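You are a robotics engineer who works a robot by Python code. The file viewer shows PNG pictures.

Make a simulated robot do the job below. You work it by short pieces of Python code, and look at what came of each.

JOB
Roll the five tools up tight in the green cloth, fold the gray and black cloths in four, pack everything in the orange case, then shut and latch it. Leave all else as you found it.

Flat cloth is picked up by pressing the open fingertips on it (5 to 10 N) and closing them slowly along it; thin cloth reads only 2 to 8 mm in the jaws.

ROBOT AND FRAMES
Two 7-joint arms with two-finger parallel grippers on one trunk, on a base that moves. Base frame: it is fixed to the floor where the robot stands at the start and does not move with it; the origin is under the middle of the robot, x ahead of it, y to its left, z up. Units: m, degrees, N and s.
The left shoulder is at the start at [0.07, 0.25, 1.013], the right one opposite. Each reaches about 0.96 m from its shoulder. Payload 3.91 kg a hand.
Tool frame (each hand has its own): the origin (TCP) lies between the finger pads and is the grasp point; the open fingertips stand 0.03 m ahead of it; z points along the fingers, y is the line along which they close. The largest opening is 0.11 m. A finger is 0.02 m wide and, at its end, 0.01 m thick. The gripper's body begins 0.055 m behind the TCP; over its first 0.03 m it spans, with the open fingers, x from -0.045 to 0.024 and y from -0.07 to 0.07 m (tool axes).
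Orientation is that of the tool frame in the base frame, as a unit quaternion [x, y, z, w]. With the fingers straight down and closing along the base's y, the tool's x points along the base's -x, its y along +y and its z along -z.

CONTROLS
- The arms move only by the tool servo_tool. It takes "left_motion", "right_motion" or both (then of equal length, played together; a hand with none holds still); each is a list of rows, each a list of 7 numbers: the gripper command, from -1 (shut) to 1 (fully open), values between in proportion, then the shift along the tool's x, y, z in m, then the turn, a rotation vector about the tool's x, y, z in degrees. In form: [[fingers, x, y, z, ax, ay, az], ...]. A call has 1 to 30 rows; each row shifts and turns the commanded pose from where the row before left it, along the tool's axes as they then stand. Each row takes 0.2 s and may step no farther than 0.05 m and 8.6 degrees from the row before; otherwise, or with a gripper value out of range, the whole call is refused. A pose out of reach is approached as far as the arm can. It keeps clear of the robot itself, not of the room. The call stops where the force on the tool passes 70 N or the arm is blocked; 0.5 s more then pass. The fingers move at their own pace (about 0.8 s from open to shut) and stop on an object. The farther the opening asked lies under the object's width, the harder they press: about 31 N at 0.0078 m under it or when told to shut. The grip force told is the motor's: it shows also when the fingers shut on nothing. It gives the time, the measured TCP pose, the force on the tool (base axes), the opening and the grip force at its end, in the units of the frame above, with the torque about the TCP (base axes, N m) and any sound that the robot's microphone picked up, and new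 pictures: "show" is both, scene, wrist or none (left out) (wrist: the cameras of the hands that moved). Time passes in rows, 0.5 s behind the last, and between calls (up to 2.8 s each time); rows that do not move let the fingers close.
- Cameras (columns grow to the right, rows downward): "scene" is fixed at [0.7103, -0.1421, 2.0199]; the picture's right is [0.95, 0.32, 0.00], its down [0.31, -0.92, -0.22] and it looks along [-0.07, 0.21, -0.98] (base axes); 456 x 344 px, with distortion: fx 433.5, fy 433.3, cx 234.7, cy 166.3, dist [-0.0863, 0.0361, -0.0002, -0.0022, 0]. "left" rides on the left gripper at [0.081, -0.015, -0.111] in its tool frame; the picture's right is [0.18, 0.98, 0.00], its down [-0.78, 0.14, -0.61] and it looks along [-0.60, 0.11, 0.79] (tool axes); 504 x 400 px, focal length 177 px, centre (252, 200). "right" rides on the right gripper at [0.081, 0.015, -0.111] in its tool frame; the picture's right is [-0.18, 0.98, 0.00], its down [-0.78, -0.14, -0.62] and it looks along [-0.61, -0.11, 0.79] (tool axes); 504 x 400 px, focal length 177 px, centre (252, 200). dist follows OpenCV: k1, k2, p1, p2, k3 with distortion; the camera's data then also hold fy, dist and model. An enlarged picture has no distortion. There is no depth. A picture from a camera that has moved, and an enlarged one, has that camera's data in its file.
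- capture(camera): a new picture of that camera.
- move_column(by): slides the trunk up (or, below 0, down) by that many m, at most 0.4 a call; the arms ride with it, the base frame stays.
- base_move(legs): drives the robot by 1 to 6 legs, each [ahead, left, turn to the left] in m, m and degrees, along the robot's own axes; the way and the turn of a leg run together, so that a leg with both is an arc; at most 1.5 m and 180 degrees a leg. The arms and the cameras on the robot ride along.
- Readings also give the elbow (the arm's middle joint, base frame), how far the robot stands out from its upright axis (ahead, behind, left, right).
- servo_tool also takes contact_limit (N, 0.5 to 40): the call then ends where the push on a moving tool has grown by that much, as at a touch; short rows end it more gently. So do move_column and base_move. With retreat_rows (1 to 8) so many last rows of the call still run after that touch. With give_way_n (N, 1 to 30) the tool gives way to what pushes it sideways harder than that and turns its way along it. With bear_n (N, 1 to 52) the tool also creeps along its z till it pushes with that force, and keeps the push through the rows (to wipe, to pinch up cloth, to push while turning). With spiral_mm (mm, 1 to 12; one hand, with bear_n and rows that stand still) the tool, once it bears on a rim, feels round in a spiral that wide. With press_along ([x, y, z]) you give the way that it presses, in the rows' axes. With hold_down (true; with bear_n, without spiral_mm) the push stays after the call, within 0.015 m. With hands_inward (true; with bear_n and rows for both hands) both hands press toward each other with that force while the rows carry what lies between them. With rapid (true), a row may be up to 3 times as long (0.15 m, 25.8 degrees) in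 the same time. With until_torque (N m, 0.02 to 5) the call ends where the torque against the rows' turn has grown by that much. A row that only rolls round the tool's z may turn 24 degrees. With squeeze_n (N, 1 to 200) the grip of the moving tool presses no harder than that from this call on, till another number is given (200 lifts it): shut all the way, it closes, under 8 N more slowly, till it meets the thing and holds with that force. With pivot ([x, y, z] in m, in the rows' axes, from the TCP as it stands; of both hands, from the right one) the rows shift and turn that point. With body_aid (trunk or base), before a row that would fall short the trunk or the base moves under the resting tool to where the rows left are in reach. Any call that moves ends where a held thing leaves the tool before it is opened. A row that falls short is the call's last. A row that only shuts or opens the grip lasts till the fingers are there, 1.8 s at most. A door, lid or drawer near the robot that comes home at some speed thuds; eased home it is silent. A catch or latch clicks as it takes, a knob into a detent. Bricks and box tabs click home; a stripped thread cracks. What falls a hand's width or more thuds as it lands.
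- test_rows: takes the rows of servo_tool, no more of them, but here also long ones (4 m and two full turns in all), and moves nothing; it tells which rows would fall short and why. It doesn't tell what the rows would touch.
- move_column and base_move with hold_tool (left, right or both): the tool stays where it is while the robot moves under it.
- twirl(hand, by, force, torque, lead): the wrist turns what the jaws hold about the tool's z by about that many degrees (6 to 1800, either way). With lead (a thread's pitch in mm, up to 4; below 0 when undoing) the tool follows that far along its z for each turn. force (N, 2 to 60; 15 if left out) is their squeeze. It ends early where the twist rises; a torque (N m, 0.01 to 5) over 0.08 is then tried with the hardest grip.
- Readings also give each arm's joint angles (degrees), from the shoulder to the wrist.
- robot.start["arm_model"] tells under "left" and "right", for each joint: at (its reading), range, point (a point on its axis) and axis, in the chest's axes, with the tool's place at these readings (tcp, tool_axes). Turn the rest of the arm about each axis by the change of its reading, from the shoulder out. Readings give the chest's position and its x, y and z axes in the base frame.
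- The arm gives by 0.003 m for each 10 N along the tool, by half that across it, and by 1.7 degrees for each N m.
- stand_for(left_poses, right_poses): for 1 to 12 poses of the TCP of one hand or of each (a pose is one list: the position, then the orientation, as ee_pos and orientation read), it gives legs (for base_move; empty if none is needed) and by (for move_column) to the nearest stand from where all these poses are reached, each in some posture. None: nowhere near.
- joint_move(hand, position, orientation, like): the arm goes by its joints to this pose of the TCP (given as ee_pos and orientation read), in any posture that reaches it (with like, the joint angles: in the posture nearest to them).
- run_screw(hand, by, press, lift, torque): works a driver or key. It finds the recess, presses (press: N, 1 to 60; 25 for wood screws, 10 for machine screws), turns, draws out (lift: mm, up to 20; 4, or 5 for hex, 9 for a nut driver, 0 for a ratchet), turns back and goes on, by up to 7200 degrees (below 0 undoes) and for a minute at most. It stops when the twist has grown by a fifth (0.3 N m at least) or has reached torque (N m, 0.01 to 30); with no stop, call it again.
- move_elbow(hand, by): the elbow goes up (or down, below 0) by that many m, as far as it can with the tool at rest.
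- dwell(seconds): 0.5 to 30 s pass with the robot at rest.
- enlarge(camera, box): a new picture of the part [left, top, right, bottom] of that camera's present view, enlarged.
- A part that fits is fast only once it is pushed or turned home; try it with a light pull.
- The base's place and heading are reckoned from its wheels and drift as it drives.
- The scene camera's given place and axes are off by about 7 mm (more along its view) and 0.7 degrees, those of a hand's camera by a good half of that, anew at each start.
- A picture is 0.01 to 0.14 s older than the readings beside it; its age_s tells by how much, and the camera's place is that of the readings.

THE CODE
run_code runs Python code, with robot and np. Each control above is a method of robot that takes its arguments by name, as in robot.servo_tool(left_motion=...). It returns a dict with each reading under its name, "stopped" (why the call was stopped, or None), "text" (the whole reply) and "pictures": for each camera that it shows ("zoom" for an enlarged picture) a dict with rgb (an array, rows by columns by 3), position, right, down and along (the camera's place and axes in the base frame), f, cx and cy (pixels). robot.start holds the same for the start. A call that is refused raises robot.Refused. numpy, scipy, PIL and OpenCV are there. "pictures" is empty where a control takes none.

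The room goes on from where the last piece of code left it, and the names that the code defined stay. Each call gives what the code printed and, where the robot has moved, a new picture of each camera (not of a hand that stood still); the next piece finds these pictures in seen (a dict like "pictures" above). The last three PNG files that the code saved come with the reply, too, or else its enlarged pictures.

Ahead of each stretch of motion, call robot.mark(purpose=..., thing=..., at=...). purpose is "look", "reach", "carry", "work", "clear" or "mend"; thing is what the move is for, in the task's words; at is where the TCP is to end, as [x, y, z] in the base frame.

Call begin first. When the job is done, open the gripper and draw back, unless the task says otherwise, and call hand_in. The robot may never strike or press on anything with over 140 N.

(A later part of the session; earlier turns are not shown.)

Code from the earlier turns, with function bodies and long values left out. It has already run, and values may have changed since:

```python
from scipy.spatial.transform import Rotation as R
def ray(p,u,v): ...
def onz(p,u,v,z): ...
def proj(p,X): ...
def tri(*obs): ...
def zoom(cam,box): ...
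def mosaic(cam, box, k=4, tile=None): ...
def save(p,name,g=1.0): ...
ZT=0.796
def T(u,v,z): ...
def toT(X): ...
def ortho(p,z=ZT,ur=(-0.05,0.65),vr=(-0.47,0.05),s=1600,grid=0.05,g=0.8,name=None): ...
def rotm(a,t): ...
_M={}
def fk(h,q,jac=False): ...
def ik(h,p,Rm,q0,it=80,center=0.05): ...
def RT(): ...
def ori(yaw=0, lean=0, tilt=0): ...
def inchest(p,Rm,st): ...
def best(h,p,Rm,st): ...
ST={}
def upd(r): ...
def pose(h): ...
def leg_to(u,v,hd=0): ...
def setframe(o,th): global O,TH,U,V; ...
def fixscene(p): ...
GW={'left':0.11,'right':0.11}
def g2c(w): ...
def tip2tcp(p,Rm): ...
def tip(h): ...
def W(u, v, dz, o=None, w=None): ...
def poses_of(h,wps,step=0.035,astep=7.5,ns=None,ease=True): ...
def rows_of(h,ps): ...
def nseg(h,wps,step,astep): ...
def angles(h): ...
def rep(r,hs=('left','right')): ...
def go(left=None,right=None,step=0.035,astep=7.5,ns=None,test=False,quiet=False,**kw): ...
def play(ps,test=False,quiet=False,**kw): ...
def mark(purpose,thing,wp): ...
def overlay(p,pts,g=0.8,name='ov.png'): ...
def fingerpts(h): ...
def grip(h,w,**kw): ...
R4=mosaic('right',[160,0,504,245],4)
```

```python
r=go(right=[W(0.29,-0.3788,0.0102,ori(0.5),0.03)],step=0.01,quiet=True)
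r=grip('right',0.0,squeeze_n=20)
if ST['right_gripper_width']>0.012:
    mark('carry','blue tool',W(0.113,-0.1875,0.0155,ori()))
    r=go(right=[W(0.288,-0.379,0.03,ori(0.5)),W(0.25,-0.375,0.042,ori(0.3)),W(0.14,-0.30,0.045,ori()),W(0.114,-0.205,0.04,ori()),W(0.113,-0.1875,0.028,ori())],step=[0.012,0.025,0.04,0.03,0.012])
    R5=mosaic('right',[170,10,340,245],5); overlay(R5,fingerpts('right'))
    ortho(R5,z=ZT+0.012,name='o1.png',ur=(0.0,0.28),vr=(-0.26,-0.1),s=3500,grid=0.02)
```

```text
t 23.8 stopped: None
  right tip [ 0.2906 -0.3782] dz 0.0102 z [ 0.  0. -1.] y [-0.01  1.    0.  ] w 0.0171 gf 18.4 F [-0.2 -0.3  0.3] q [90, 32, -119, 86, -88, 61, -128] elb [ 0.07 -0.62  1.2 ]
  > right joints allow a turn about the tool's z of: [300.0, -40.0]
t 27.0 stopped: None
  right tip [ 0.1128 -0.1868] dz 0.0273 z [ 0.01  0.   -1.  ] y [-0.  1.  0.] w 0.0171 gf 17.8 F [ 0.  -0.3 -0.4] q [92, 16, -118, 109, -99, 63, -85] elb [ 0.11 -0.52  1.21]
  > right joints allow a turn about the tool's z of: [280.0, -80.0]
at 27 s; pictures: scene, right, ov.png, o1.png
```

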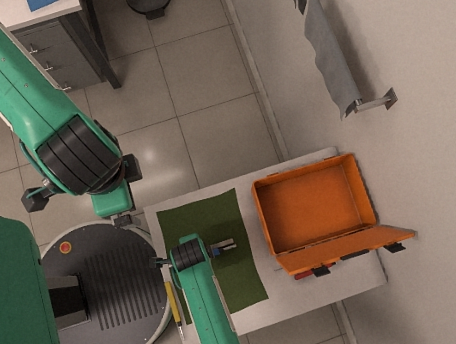

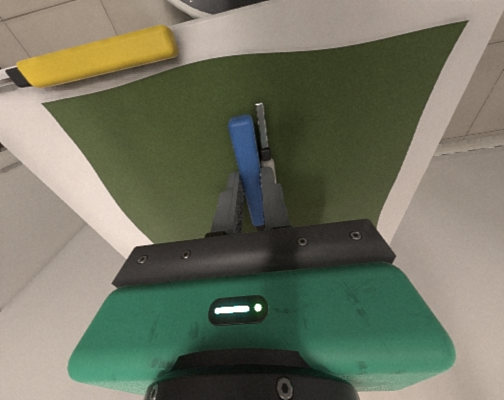

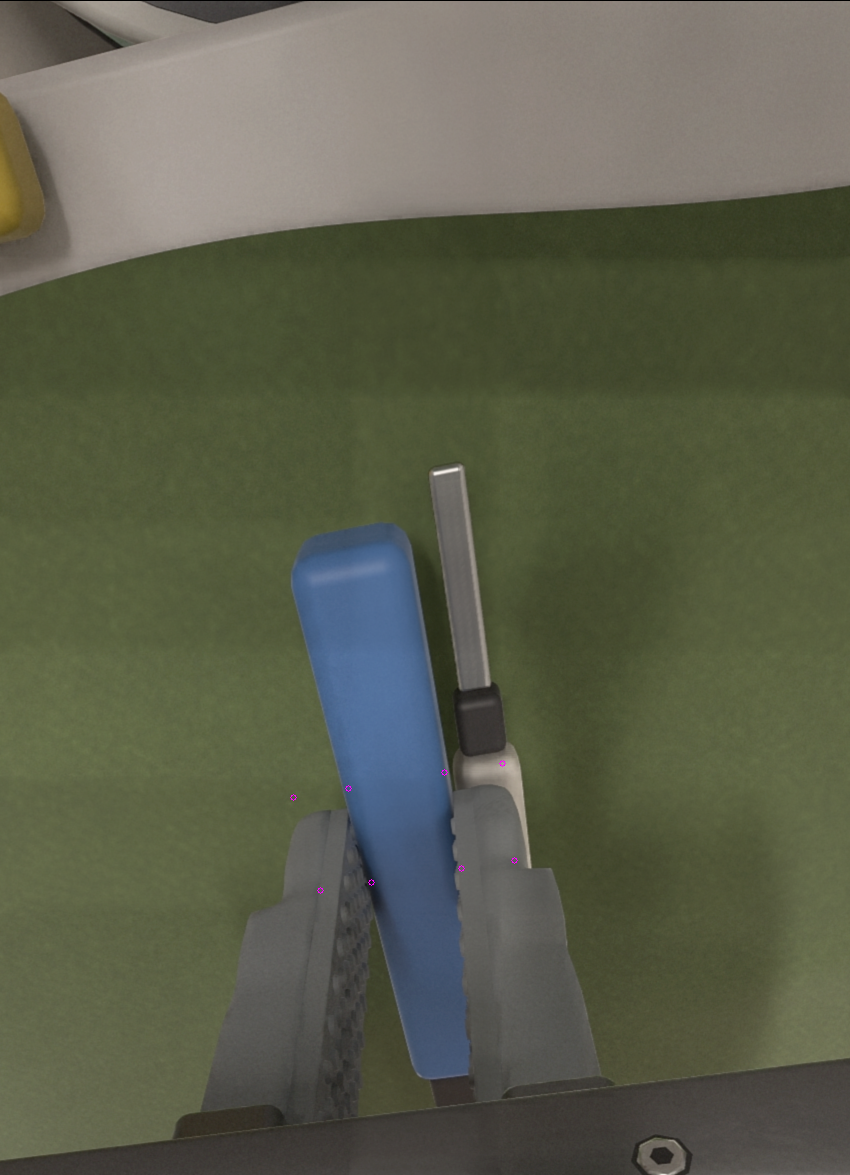

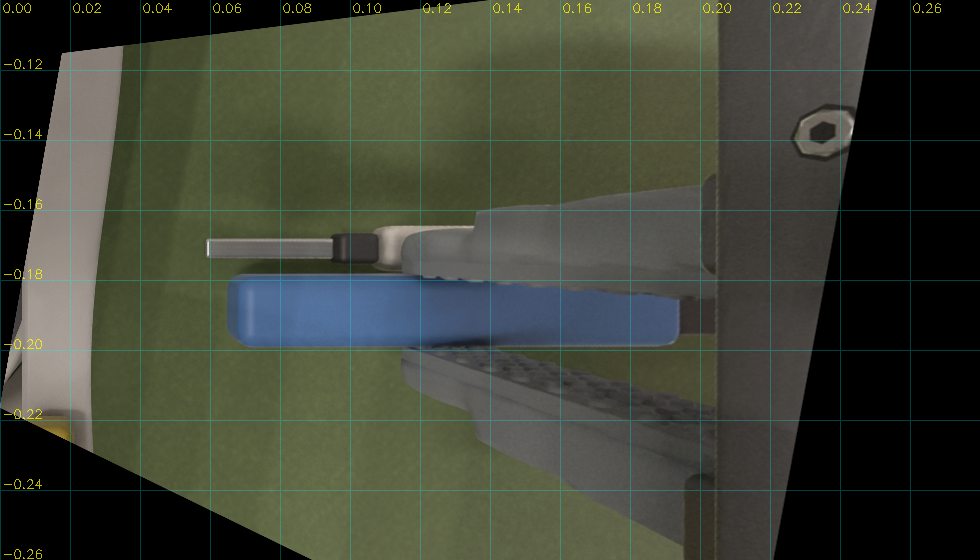

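```python
r=go(right=[W(0.112,-0.1872,0.0152,ori())],step=0.005,quiet=True)
r=grip('right',0.028)
mark('reach','yellow tool',W(0.012,-0.277,0.009,ori(-90)))
r=go(right=[W(0.11,-0.188,0.035,ori(-3),0.032),W(0.05,-0.24,0.055,ori(-50),0.036),W(0.012,-0.277,0.035,ori(-90),0.036)],step=[0.012,0.04,0.03],astep=8.3)
R6=mosaic('right',[60,0,340,245],4); overlay(R6,fingerpts('right'))
ortho(R6,z=ZT+0.014,name='o1.png',ur=(-0.04,0.25),vr=(-0.40,-0.12),s=3000,grid=0.02)
```

```text
t 28.6 stopped: None
  right tip [ 0.1114 -0.1881] dz 0.0162 z [ 0. -0. -1.] y [ 0.01  1.   -0.  ] w 0.0282 gf 0.0 F [0.1 0.3 0.2] q [90, 16, -119, 108, -100, 63, -85] elb [ 0.11 -0.51  1.21]
  > right joints allow a turn about the tool's z of: [280.0, -80.0]
t 31.7 stopped: None
  right tip [ 0.0119 -0.2775] dz 0.0349 z [-0.    0.01 -1.  ] y [ 1.  0. -0.] w 0.0351 gf 0.0 F [-0.1  0.3  0.3] q [86, 32, -116, 131, -113, 71, 13] elb [ 0.07 -0.62  1.18]
  > right joints allow a turn about the tool's z of: [170.0, -200.0]
at 32 s; pictures: scene, right, ov.png, o1.png
```

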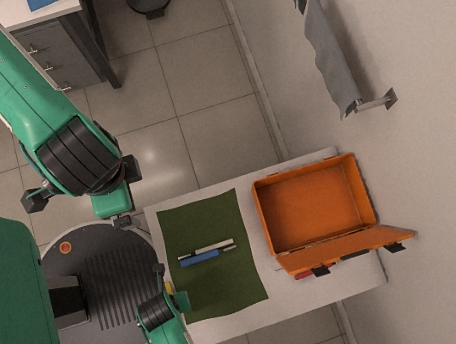

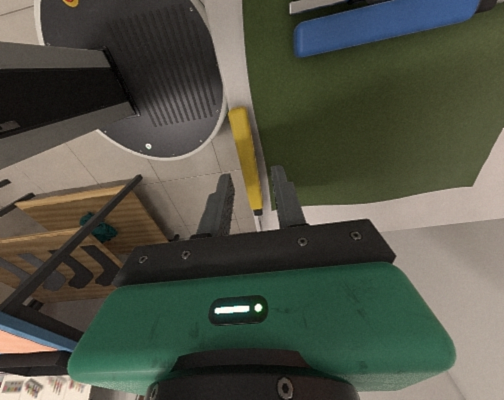

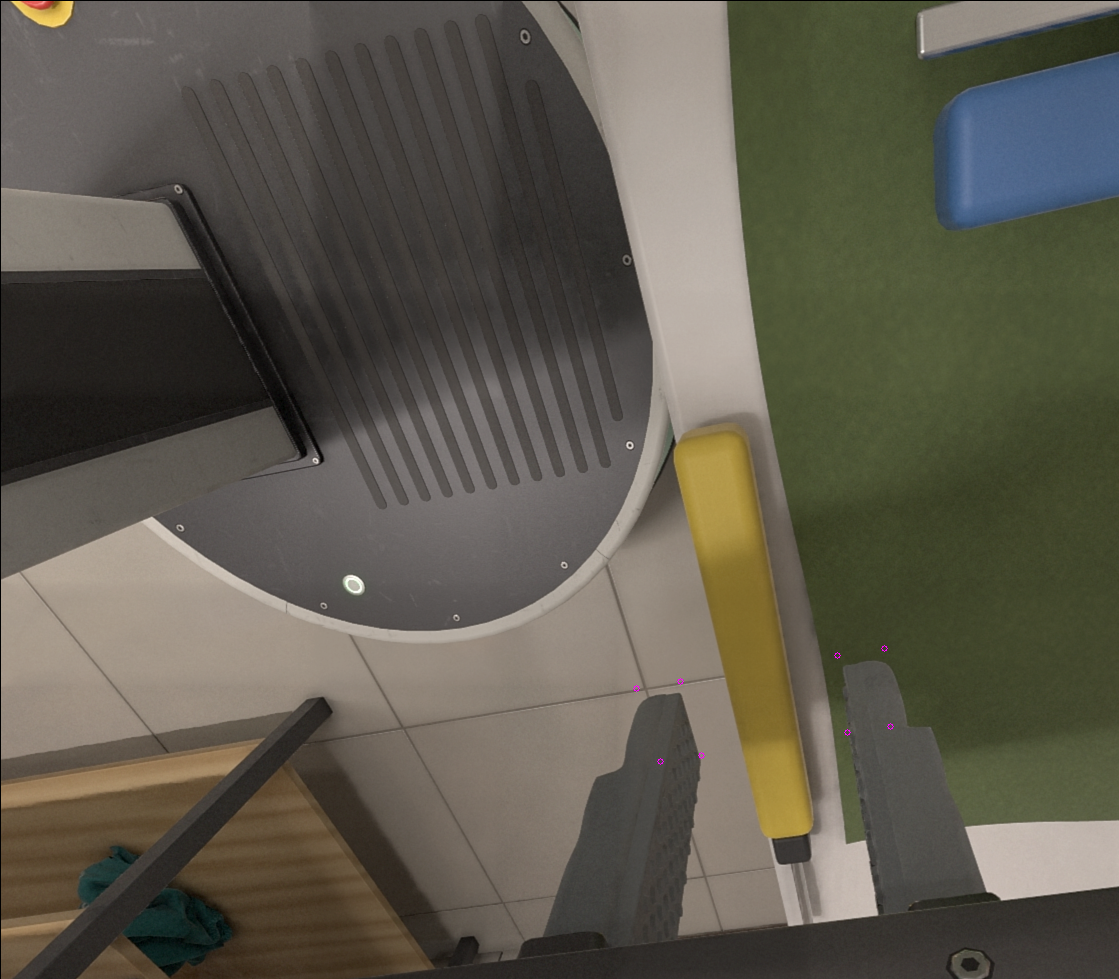

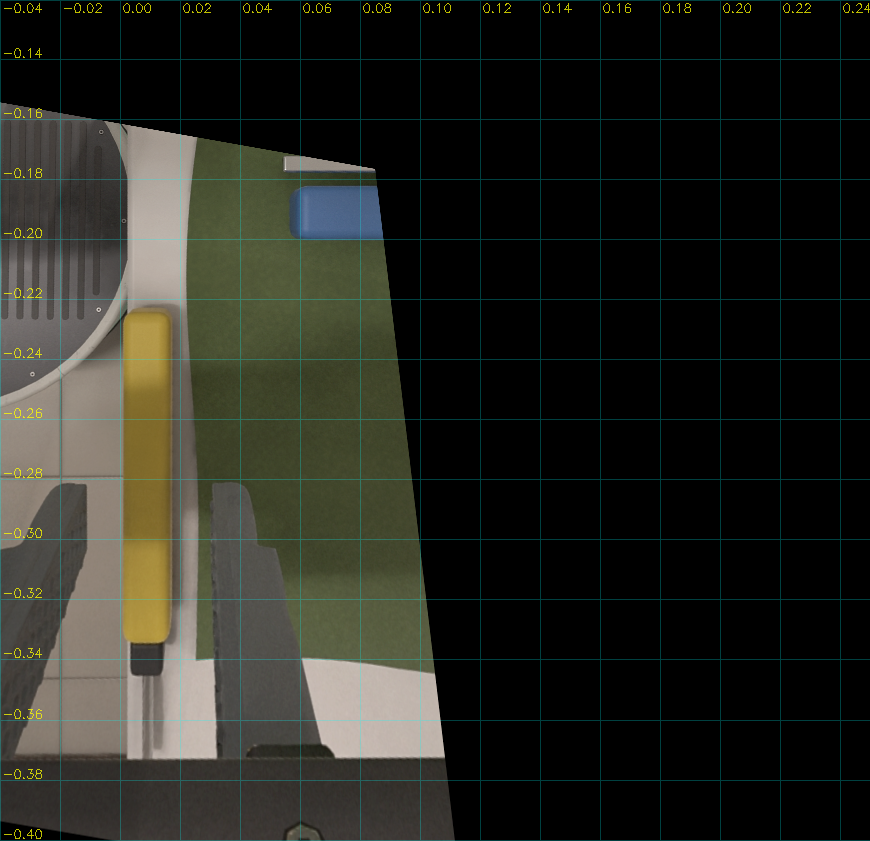

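```python
r=go(right=[W(0.0088,-0.277,0.0088,ori(-90),0.03)],step=0.01,quiet=True)
r=grip('right',0.0,squeeze_n=20)
if ST['right_gripper_width']>0.011:
    mark('carry','yellow tool',W(0.117,-0.1557,0.0152,ori()))
    r=go(right=[W(0.012,-0.275,0.035,ori(-88)),W(0.05,-0.22,0.055,ori(-50)),W(0.112,-0.158,0.045,ori(-3)),W(0.117,-0.1552,0.03,ori())],step=[0.012,0.03,0.03,0.008],astep=8)
    R5=mosaic('right',[170,10,340,245],5); overlay(R5,fingerpts('right'))
    ortho(R5,z=ZT+0.012,name='o1.png',ur=(0.0,0.28),vr=(-0.26,-0.1),s=3500,grid=0.02)
```

```text
t 33.9 stopped: None
  right tip [ 0.0089 -0.2766] dz 0.0086 z [ 0.  0. -1.] y [1.   0.01 0.  ] w 0.015 gf 20.3 F [ 0.3 -1.   1.9] q [83, 31, -118, 129, -116, 70, 14] elb [ 0.07 -0.62  1.16]
  > right joints allow a turn about the tool's z of: [190.0, -200.0]
t 37.6 stopped: None
  right tip [ 0.1182 -0.1555] dz 0.0291 z [-0.   -0.01 -1.  ] y [ 0.01  1.   -0.01] w 0.015 gf 20.3 F [-0.   0.1 -0.1] q [90, 12, -116, 105, -97, 65, -85] elb [ 0.12 -0.49  1.21]
  > right joints allow a turn about the tool's z of: [260.0, -80.0]
at 38 s; pictures: scene, right, ov.png, o1.png
```

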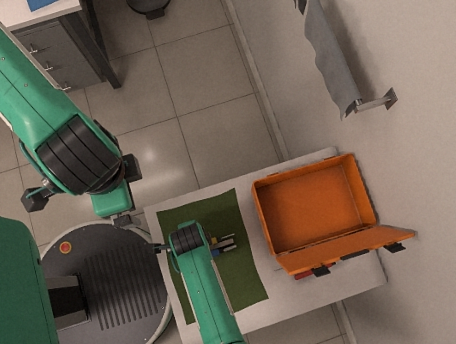

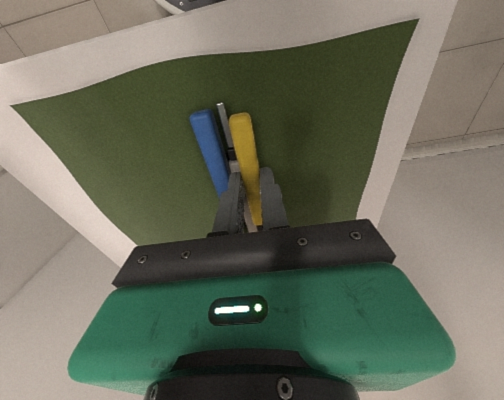

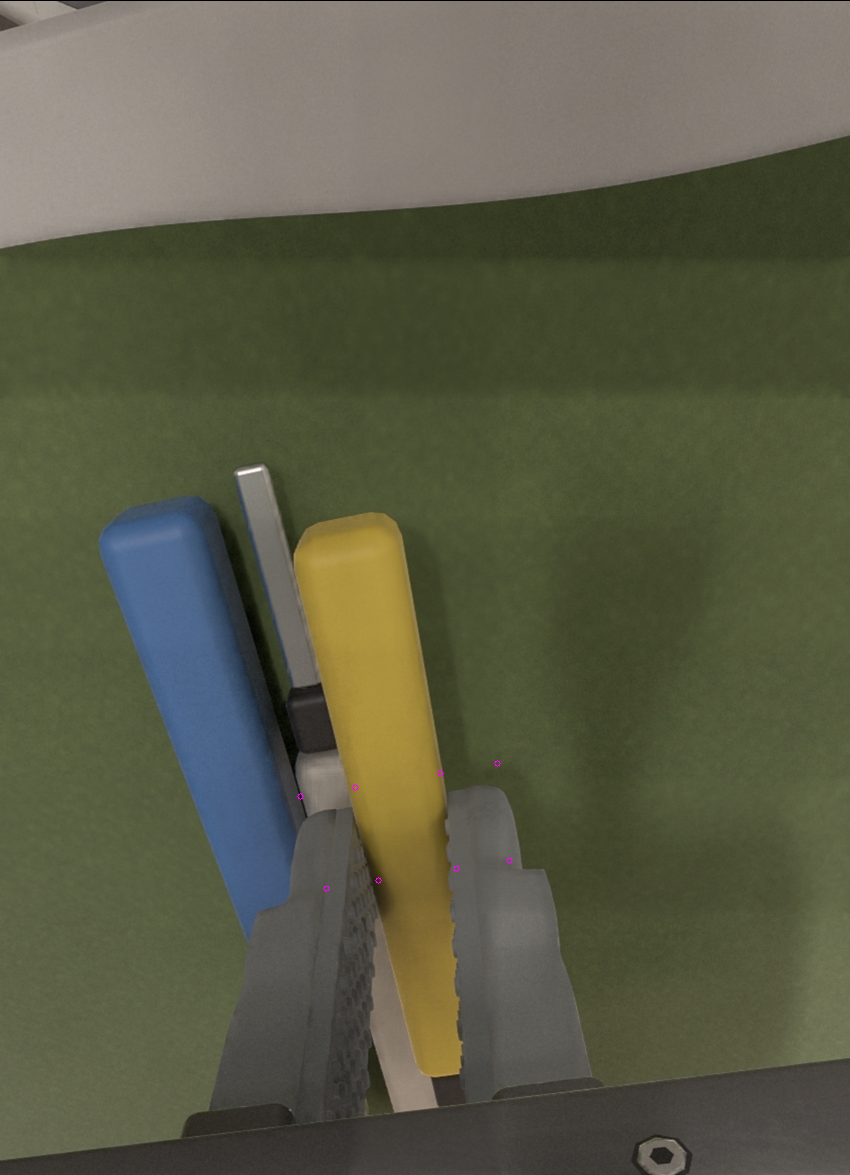

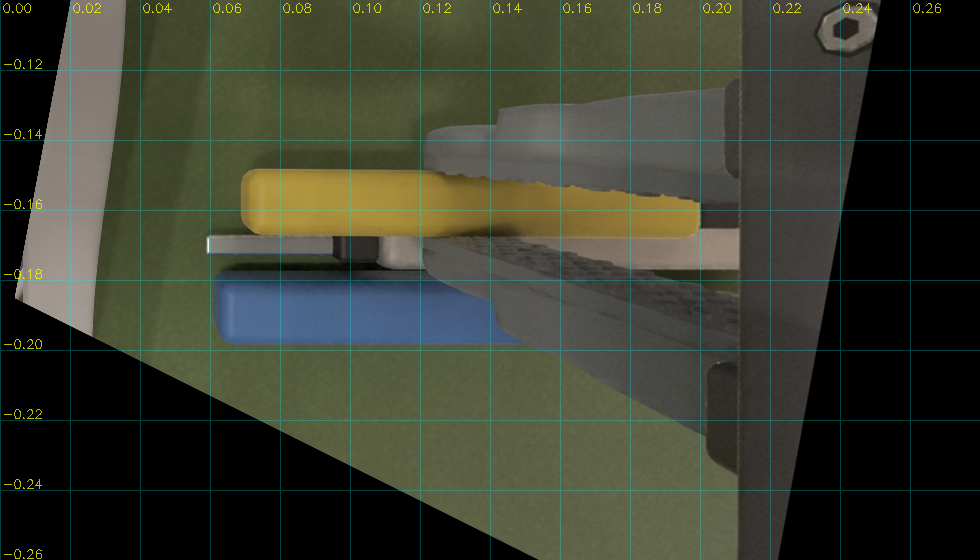

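```python
r=go(right=[W(0.1155,-0.155,0.0152,ori())],step=0.005,quiet=True)
r=grip('right',0.022)
oP=ori(180,59,0)
wps=[W(0.115,-0.155,0.04,ori(-3),0.024),W(0.16,-0.21,0.075,ori(-90,15),0.026),W(0.25,-0.275,0.07,ori(-165,48),0.026),W(0.315,-0.286,0.035,oP,0.026)]
ps=poses_of('right',wps,step=[0.012,0.04,0.04,0.025],astep=8.3)
r=play({'right':ps},test=True)
```

```text
t 39.2 stopped: None
  right tip [ 0.115  -0.1553] dz 0.0158 z [-0.  0. -1.] y [-0.  1.  0.] w 0.0219 gf 0.1 F [0.3 0.  0.3] q [89, 12, -117, 105, -99, 64, -85] elb [ 0.12 -0.49  1.2 ]
  > right joints allow a turn about the tool's z of: [280.0, -80.0]
27 rows: right hand would fall short: row 27 (row 27: joint 3, 5 at its end (1 is at the shoulder); short by 0.013 m and 3.0 degrees; another posture of the arm reaches the last pose; with body_aid the robot looks for a place from which the rows are in reach)
at 39 s; pictures: scene, right
```

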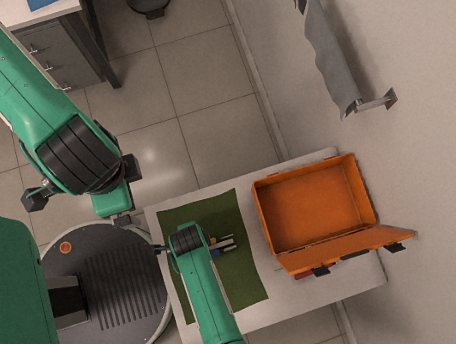

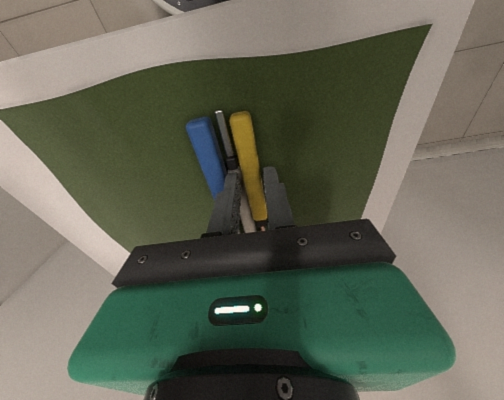

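```python
def chest():
    return np.array(ST['chest position']),R.from_matrix(np.array(ST['chest axes']).T).as_matrix()
def sols(h,p,Rm,n=60,seed=0,dzc=0):
    c,Rc=chest(); c=c+[0,0,dzc]; pc=Rc.T@(p-c); Rr=Rc.T@Rm; rg=_M[h][5]; rs=np.random.RandomState(seed); out=[]
    for i in range(n):
        q,e,P=ik(h,pc,Rr,rs.uniform(rg[:,0],rg[:,1]),it=50,center=0.0)
        if e<2e-3: out.append((q.round().astype(int).tolist(),toT(c+Rc@P[3]).round(2).tolist(),int(np.minimum(q-rg[:,0],rg[:,1]-q).min())))
    return sorted(out,key=lambda x:(x[0][5]>0,x[0][0]))
def jpath(h,q0,q1,n=10):
    c,Rc=chest()
    for s in np.linspace(0,1,n+1):
        q=np.array(q0)*(1-s)+np.array(q1)*s; p,Rm,P=fk(h,q)
        print(round(s,2),'tip',toT(c+Rc@(p+0.03*Rm[:,2])).round(3),'z',(RT().T@Rc@Rm[:,2]).round(2),'x',(RT().T@Rc@Rm[:,0]).round(2),'elb',toT(c+Rc@P[3]).round(2))
w=W(0.356,-0.286,0.009,oP)
for s in sols('right',w[0],w[1],80): print(s)
print('place'); w=W(0.12,-0.17,0.025,oP)
for s in sols('right',w[0],w[1],60): print(s)
```

```text
([9, -13, -8, 95, -19, -47, -172], [-0.19, -0.33, 0.84], 0)
([9, -13, -8, 95, -19, -47, -172], [-0.19, -0.33, 0.84], 0)
([10, -10, -11, 95, -19, -48, -168], [-0.19, -0.35, 0.83], 4)
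([14, 4, -25, 95, -18, -53, -149], [-0.16, -0.44, 0.83], 23)
([18, 11, -34, 95, -17, -56, -138], [-0.14, -0.49, 0.85], 33)
([22, 16, -41, 95, -15, -58, -131], [-0.11, -0.52, 0.86], 39)
([24, 19, -45, 95, -14, -59, -126], [-0.1, -0.54, 0.87], 41)
([24, 19, -45, 95, -14, -59, -126], [-0.1, -0.54, 0.87], 41)
([30, 23, -54, 95, -12, -61, -118], [-0.08, -0.56, 0.9], 46)
([33, 25, -59, 95, -11, -61, -113], [-0.06, -0.58, 0.91], 48)
([37, 27, -63, 95, -10, -62, -110], [-0.05, -0.59, 0.93], 48)
([42, 29, -70, 95, -8, -63, -104], [-0.03, -0.6, 0.95], 48)
([51, 31, -83, 95, -5, -64, -94], [0.0, -0.61, 0.99], 48)
([52, 31, -85, 95, -5, -64, -93], [0.01, -0.61, 1.0], 48)
([67, 29, -106, 95, 0, -65, -77], [0.05, -0.6, 1.07], 41)
([80, 24, -124, 95, 5, -64, -62], [0.09, -0.57, 1.14], 23)
([85, 20, -132, 95, 8, -63, -54], [0.1, -0.55, 1.17], 14)
([94, 11, -147, 95, 12, -61, -39], [0.12, -0.49, 1.23], 0)
([9, -23, 2, 95, 162, 44, -6], [-0.2, -0.27, 0.86], 0)
([9, -23, 2, 95, 162, 44, -6], [-0.2, -0.27, 0.86], 0)
([9, -23, 2, 95, 162, 44, -6], [-0.2, -0.27, 0.86], 0)
([9, -23, 2, 95, 162, 44, -6], [-0.2, -0.27, 0.86], 0)
([9, -20, -1, 95, 161, 45, -1], [-0.2, -0.29, 0.85], 2)
([9, -23, 2, 95, 162, 44, -6], [-0.2, -0.27, 0.86], 0)
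([16, 8, -30, 95, 163, 55, 37], [-0.15, -0.47, 0.84], 1)
place
([-28, -23, -29, 118, -47, -43, -163], [-0.43, -0.25, 0.89], 0)
([-28, -23, -29, 118, -47, -43, -163], [-0.43, -0.25, 0.89], 0)
([-16, -6, -40, 118, -48, -59, -144], [-0.37, -0.36, 0.83], 16)
([-15, -5, -41, 118, -48, -60, -143], [-0.36, -0.37, 0.83], 17)
([-12, -2, -43, 118, -47, -63, -140], [-0.35, -0.39, 0.82], 20)
([-7, 3, -48, 118, -45, -69, -134], [-0.31, -0.43, 0.82], 25)
([-2, 7, -53, 118, -43, -74, -128], [-0.27, -0.46, 0.82], 25)
([7, 13, -62, 118, -39, -82, -119], [-0.21, -0.49, 0.83], 25)
([26, 19, -81, 118, -29, -93, -102], [-0.1, -0.53, 0.87], 21)
([27, 19, -82, 118, -29, -94, -101], [-0.09, -0.54, 0.88], 21)
([33, 20, -88, 118, -25, -97, -96], [-0.06, -0.54, 0.9], 18)
([44, 19, -98, 118, -18, -100, -86], [-0.01, -0.54, 0.94], 14)
([51, 18, -104, 118, -13, -102, -79], [0.02, -0.53, 0.97], 12)
([64, 13, -118, 118, -2, -104, -64], [0.08, -0.5, 1.04], 10)
([-28, -23, -29, 118, 133, 43, 17], [-0.43, -0.25, 0.89], 0)
([-28, -23, -29, 118, 133, 43, 17], [-0.43, -0.25, 0.89], 0)
([-28, -23, -29, 118, 133, 43, 17], [-0.43, -0.25, 0.89], 0)
([-8, 2, -47, 118, 134, 68, 45], [-0.32, -0.42, 0.82], 25)
([0, 8, -55, 118, 137, 75, 54], [-0.26, -0.46, 0.82], 25)
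([7, 13, -62, 118, 141, 81, 61], [-0.21, -0.49, 0.83], 23)
([47, 19, -101, 118, 164, 101, 97], [0.0, -0.53, 0.95], 0)
([82, 0, -135, 118, -164, 101, 140], [0.12, -0.41, 1.14], 0)
([82, 0, -135, 118, -164, 101, 140], [0.12, -0.41, 1.14], 0)
at 39 s; pictures: none, as the robot has not moved
```

```python
def ikw(h,w,q0,center=0.0):
    c,Rc=chest(); q,e,P=ik(h,Rc.T@(w[0]-c),Rc.T@w[1],q0,center=center); return q,e
w0=W(0.115,-0.17,0.07,ori(0)); q0,e=ikw('right',w0,ST['right_joint angles']); print(q0.round(),e)
w1=W(0.25,-0.29,0.07,oP); q1,e=ikw('right',w1,[65,25,-105,100,0,-75,-77]); print(q1.round(),e)
jpath('right',q0,q1)
```

```text
[  94.   15. -114.  109.  -94.   67.  -86.] 1.013490710723911e-16
[  68.   36. -105.  118.   -0.  -81.  -78.] 2.8060639391758147e-16
0.0 tip [ 0.115 -0.17   0.866] z [-0. -0. -1.] x [-1.  0.  0.] elb [ 0.12 -0.51  1.23]
0.1 tip [ 0.072 -0.122  0.867] z [-0.18  0.27 -0.95] x [-0.97  0.1   0.22] elb [ 0.11 -0.52  1.22]
0.2 tip [ 0.048 -0.076  0.888] z [-0.28  0.53 -0.8 ] x [-0.89  0.17  0.43] elb [ 0.11 -0.54  1.2 ]
0.3 tip [ 0.047 -0.04   0.92 ] z [-0.27  0.75 -0.6 ] x [-0.75  0.23  0.62] elb [ 0.1  -0.55  1.18]
0.4 tip [ 0.07  -0.018  0.952] z [-0.14  0.9  -0.41] x [-0.58  0.26  0.77] elb [ 0.1  -0.57  1.17]
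0.5 tip [ 0.112 -0.017  0.975] z [ 0.07  0.97 -0.25] x [-0.38  0.26  0.89] elb [ 0.09 -0.58  1.15]
0.6 tip [ 0.164 -0.037  0.982] z [ 0.33  0.93 -0.17] x [-0.17  0.24  0.96] elb [ 0.08 -0.59  1.14]
0.7 tip [ 0.213 -0.079  0.971] z [ 0.58  0.79 -0.17] x [0.04 0.19 0.98] elb [ 0.07 -0.61  1.12]
0.8 tip [ 0.248 -0.139  0.943] z [ 0.78  0.58 -0.25] x [0.22 0.13 0.97] elb [ 0.06 -0.62  1.11]
0.9 tip [ 0.262 -0.211  0.905] z [ 0.87  0.3  -0.38] x [0.38 0.06 0.92] elb [ 0.05 -0.63  1.1 ]
1.0 tip [ 0.25  -0.29   0.866] z [ 0.86 -0.   -0.52] x [ 0.52 -0.    0.86] elb [ 0.03 -0.64  1.09]
at 39 s; pictures: none, as the robot has not moved
```

```python
mark('reach','purple tool',W(0.356,-0.286,0.009,oP))
r=go(right=[W(0.115,-0.156,0.035,ori(),0.026),W(0.115,-0.165,0.075,ori(),0.026)],step=[0.012,0.025],quiet=True)
w1=W(0.245,-0.288,0.065,oP); q1,e=ikw('right',w1,[70,30,-108,110,0,-78,-75])
r=upd(robot.joint_move(hand='right',position=w1[0].tolist(),orientation=R.from_matrix(oP).as_quat().tolist(),like=q1.tolist())); rep(r,['right'])
R7=mosaic('right',[130,0,400,245],4); overlay(R7,fingerpts('right'))
ortho(R7,z=ZT+0.008,name='o1.png',ur=(0.25,0.6),vr=(-0.40,-0.18),s=3000,grid=0.02)
```

```text
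t 44.5 stopped: None
  right tip [ 0.245  -0.2882] dz 0.0644 z [ 0.86  0.   -0.51] y [-0. -1. -0.] w 0.0261 gf 0.1 F [0.1 0.2 0. ] q [69, 36, -107, 119, -1, -82, -76] elb [ 0.04 -0.64  1.09]
at 45 s; pictures: scene, right, ov.png, o1.png
```

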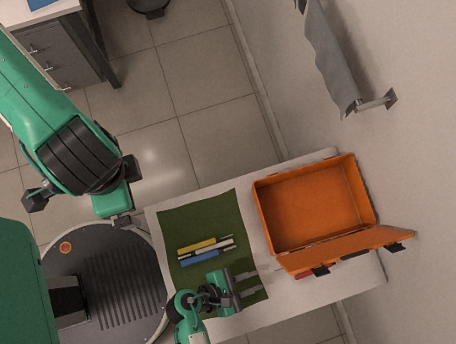

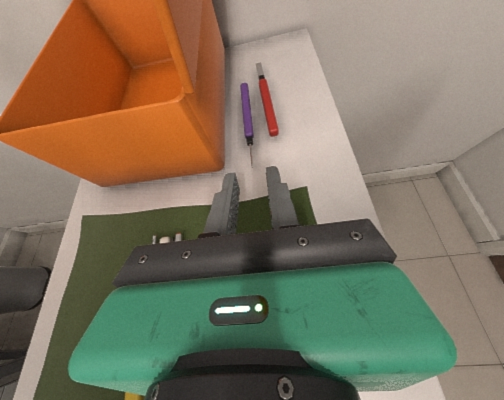

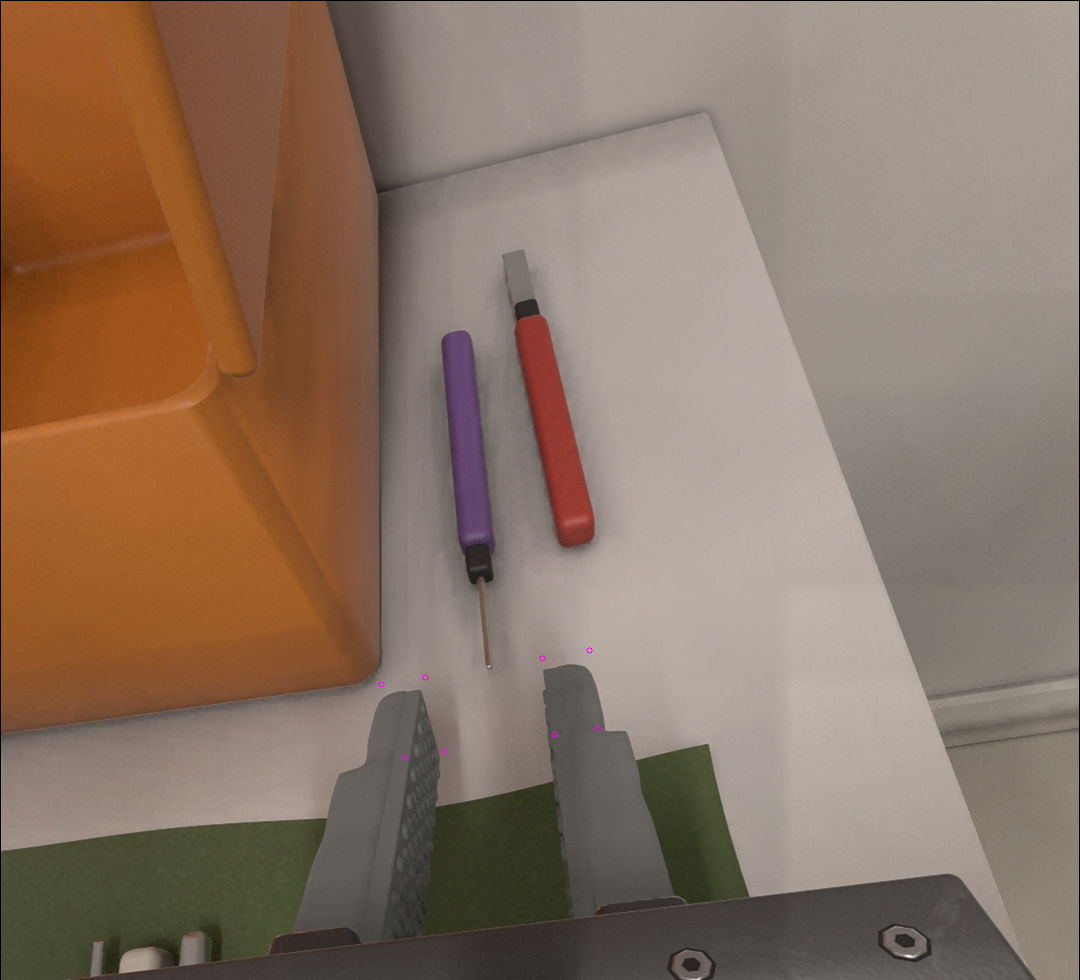

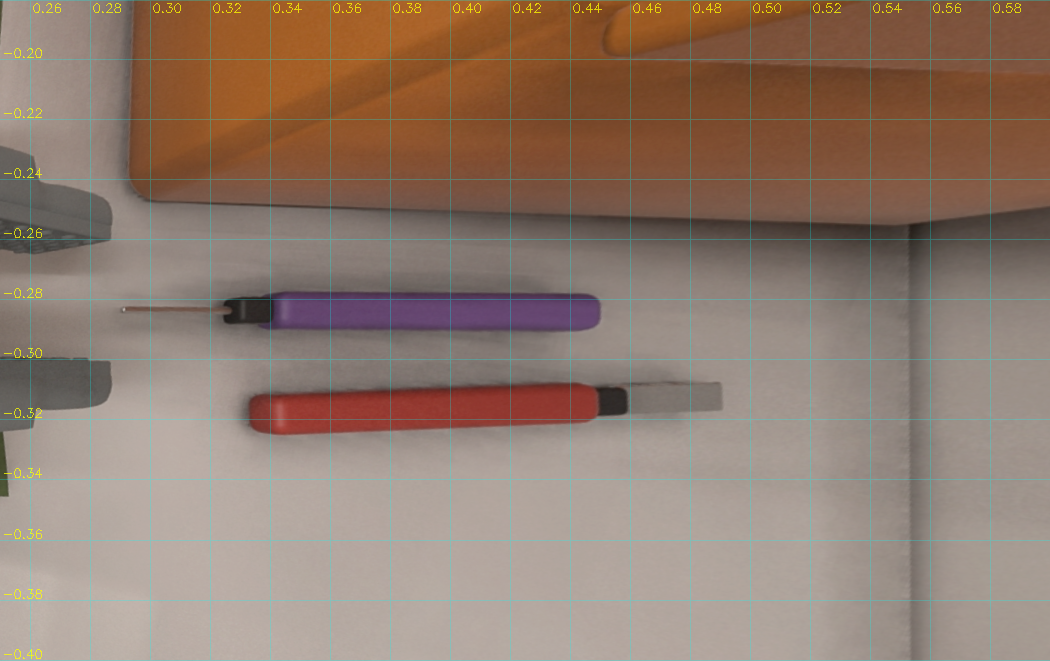

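```python
CB={'right':(0.8,1.7),'left':(0,0),'scene':(0,0)}
def shot(cam,box,k=4):
    p=mosaic(cam,box,k)
    if cam=='scene': return fixscene(p)
    p['cx']+=CB[cam][0]*k; p['cy']+=CB[cam][1]*k; return p
r=go(right=[W(0.305,-0.2845,0.032,oP,0.026),W(0.33,-0.284,0.021,oP,0.026)],step=[0.02,0.01])
R8=shot('right',[0,0,400,300],3); overlay(R8,fingerpts('right'))
ortho(R8,z=ZT+0.008,name='o1.png',ur=(0.25,0.6),vr=(-0.40,-0.18),s=3000,grid=0.02)
S=shot('scene',[200,240,320,344],6); save(S,'s.png',0.7)
```

```text
t 46.3 stopped: None
  right tip [ 0.3299 -0.2843] dz 0.0209 z [ 0.86  0.   -0.51] y [-0. -1. -0.] w 0.0261 gf 0.1 F [ 0.2  0.1 -0.1] q [68, 31, -106, 102, 0, -69, -76] elb [ 0.05 -0.61  1.08]
  > right joints allow a turn about the tool's z of: [280.0, -130.0]
at 46 s; pictures: scene, right, ov.png, o1.png, s.png
```

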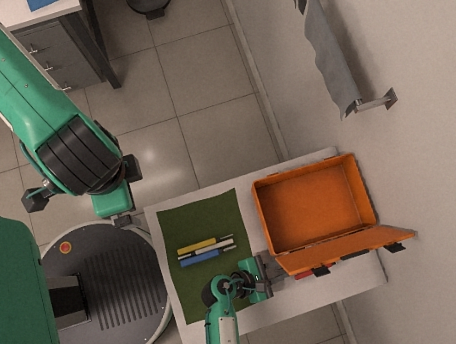

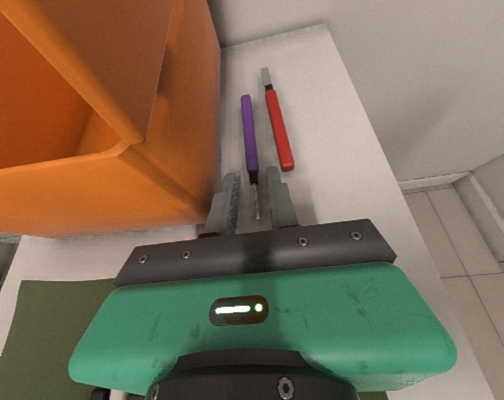

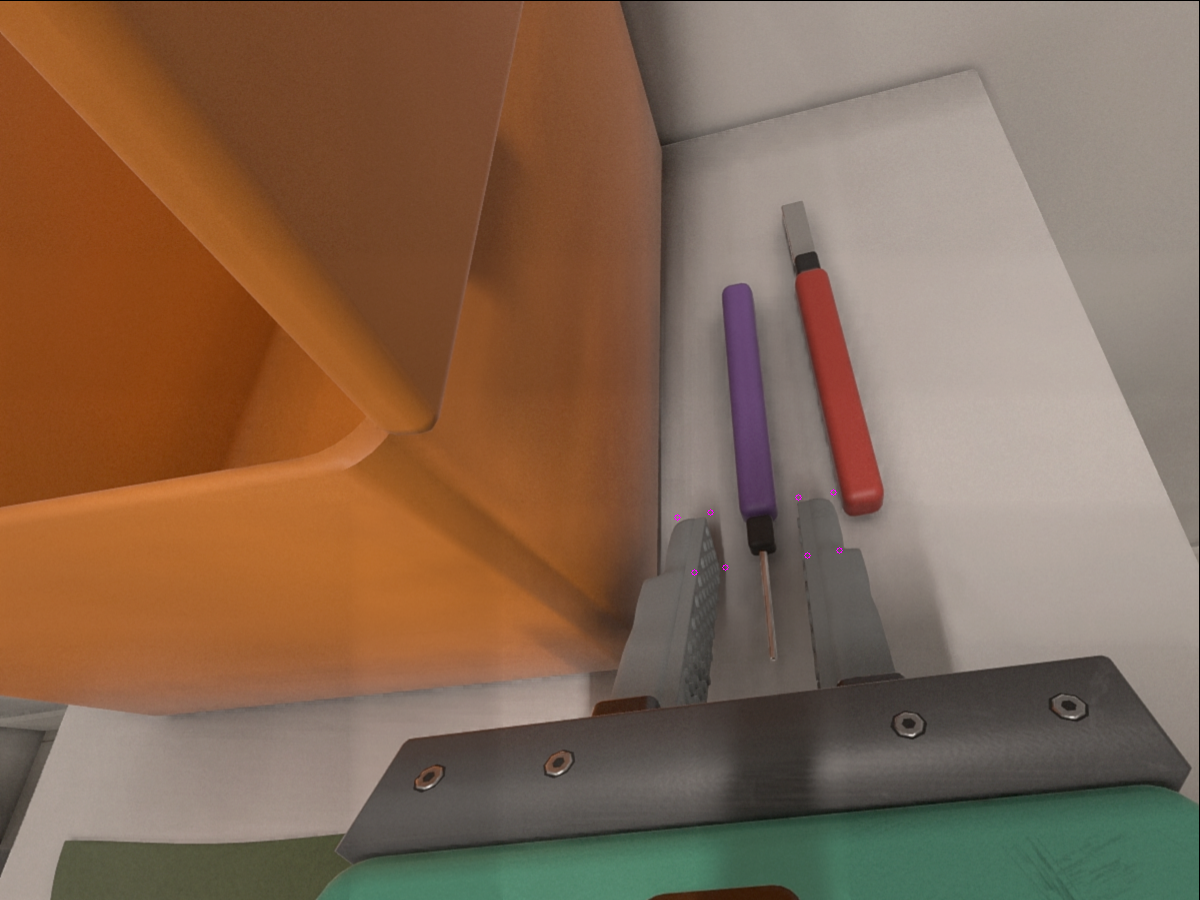

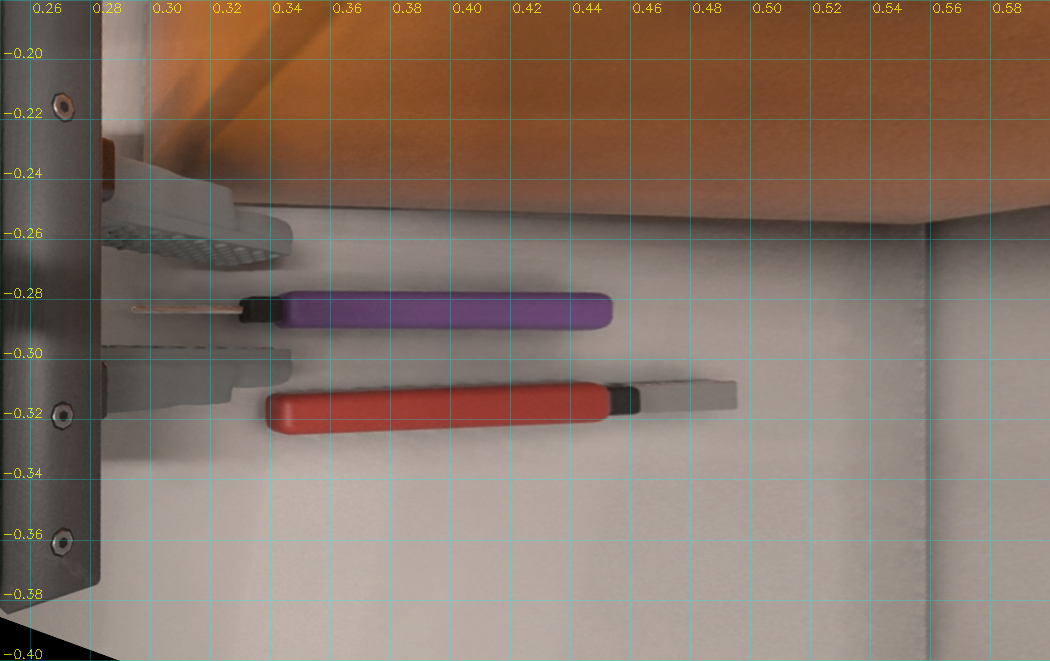

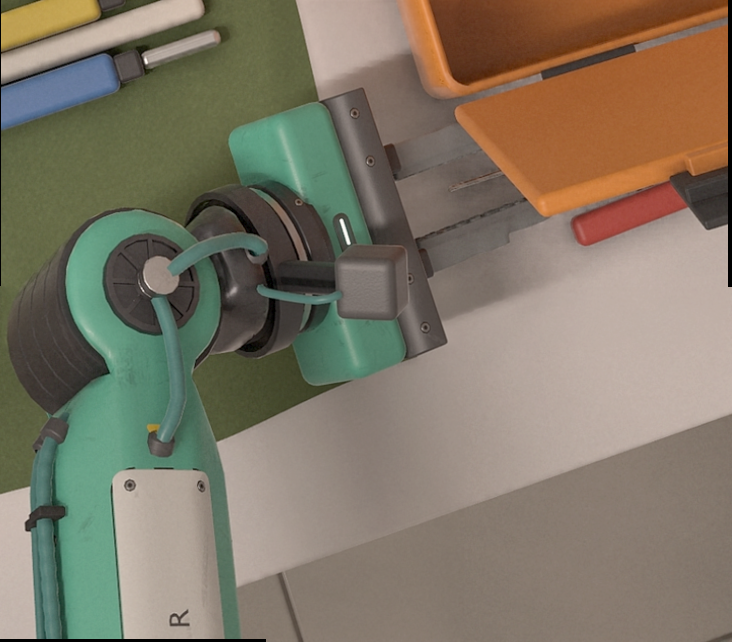

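```python
r=go(right=[W(0.354,-0.2838,0.0085,oP,0.023)],step=0.004,contact_limit=3)
if not r['stopped']: r=grip('right',0.0,squeeze_n=31)
R8=shot('right',[180,60,330,245],6); overlay(R8,fingerpts('right'))
S=shot('scene',[220,240,320,324],6); save(S,'s.png',0.7)
```

```text
t 48.1 stopped: None
  right tip [ 0.3538 -0.2835] dz 0.0086 z [ 0.85 -0.   -0.52] y [-0. -1.  0.] w 0.0231 gf 0.1 F [-0.   0.1  0. ] q [68, 29, -106, 96, 2, -66, -77] elb [ 0.05 -0.6   1.07]
  > right joints allow a turn about the tool's z of: [270.0, -130.0]
t 48.7 stopped: None
  right tip [ 0.354  -0.2831] dz 0.0087 z [ 0.85 -0.   -0.52] y [-0. -1.  0.] w 0.012 gf 30.7 F [ 0.   0.2 -0.2] q [68, 29, -106, 96, 2, -66, -77] elb [ 0.05 -0.6   1.08]
  > right joints allow a turn about the tool's z of: [270.0, -130.0]
at 49 s; pictures: scene, right, ov.png, s.png
```

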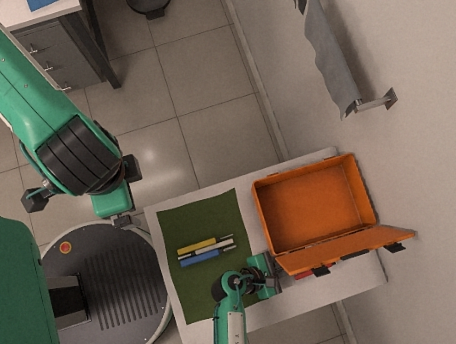

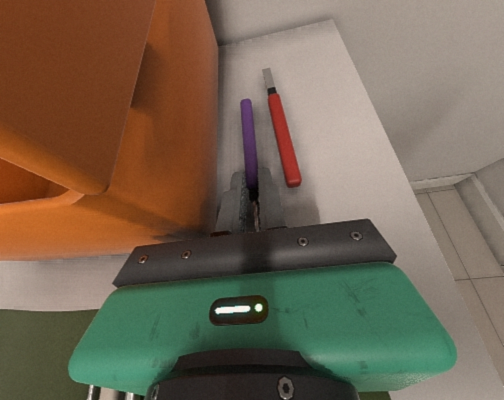

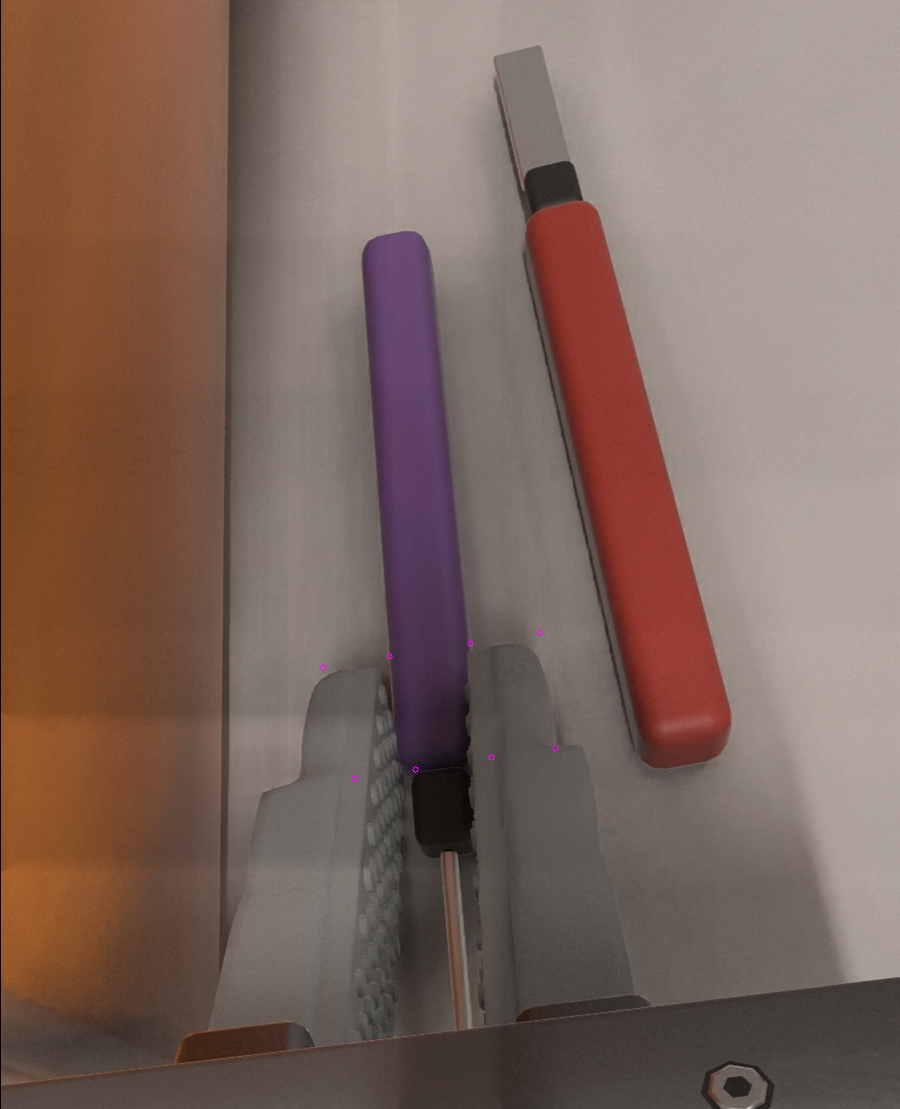

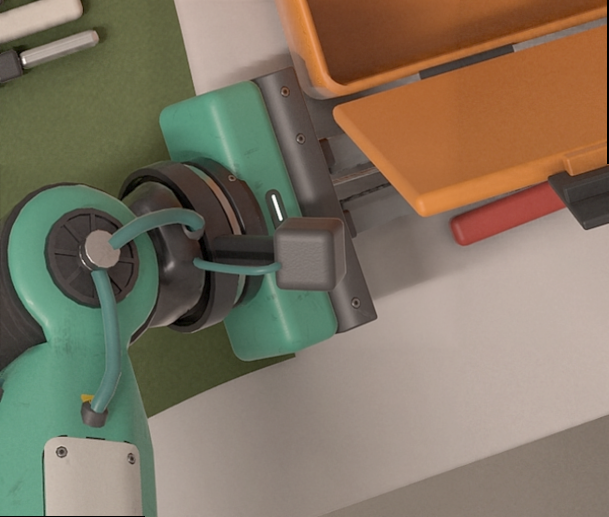

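```python
mark('carry','purple tool',W(0.119,-0.1703,0.026,oP))
wps=[W(0.345,-0.284,0.018,oP),W(0.27,-0.284,0.045,oP),W(0.17,-0.28,0.055,oP),W(0.125,-0.22,0.055,oP),W(0.119,-0.1703,0.042,oP)]
st=[0.007,0.03,0.035,0.03,0.018]
t=go(right=wps,step=st,test=True)
if 'fall short' not in t['text']:
    r=go(right=wps,step=st)
    R8=shot('right',[170,40,340,245],5); overlay(R8,fingerpts('right'))
    ortho(R8,z=ZT+0.016,name='o1.png',ur=(0.0,0.3),vr=(-0.26,-0.1),s=3500,grid=0.02)
```

```text
14 rows: every row is in reach
t 52.1 stopped: None
  right tip [ 0.118  -0.1706] dz 0.0413 z [ 0.86 -0.   -0.51] y [ 0. -1.  0.] w 0.012 gf 30.9 F [ 0.3  0.2 -0.5] q [57, 16, -109, 121, -8, -106, -74] elb [ 0.05 -0.52  1.  ]
  > right joints allow a turn about the tool's z of: [290.0, -150.0]
at 52 s; pictures: scene, right, ov.png, o1.png
```

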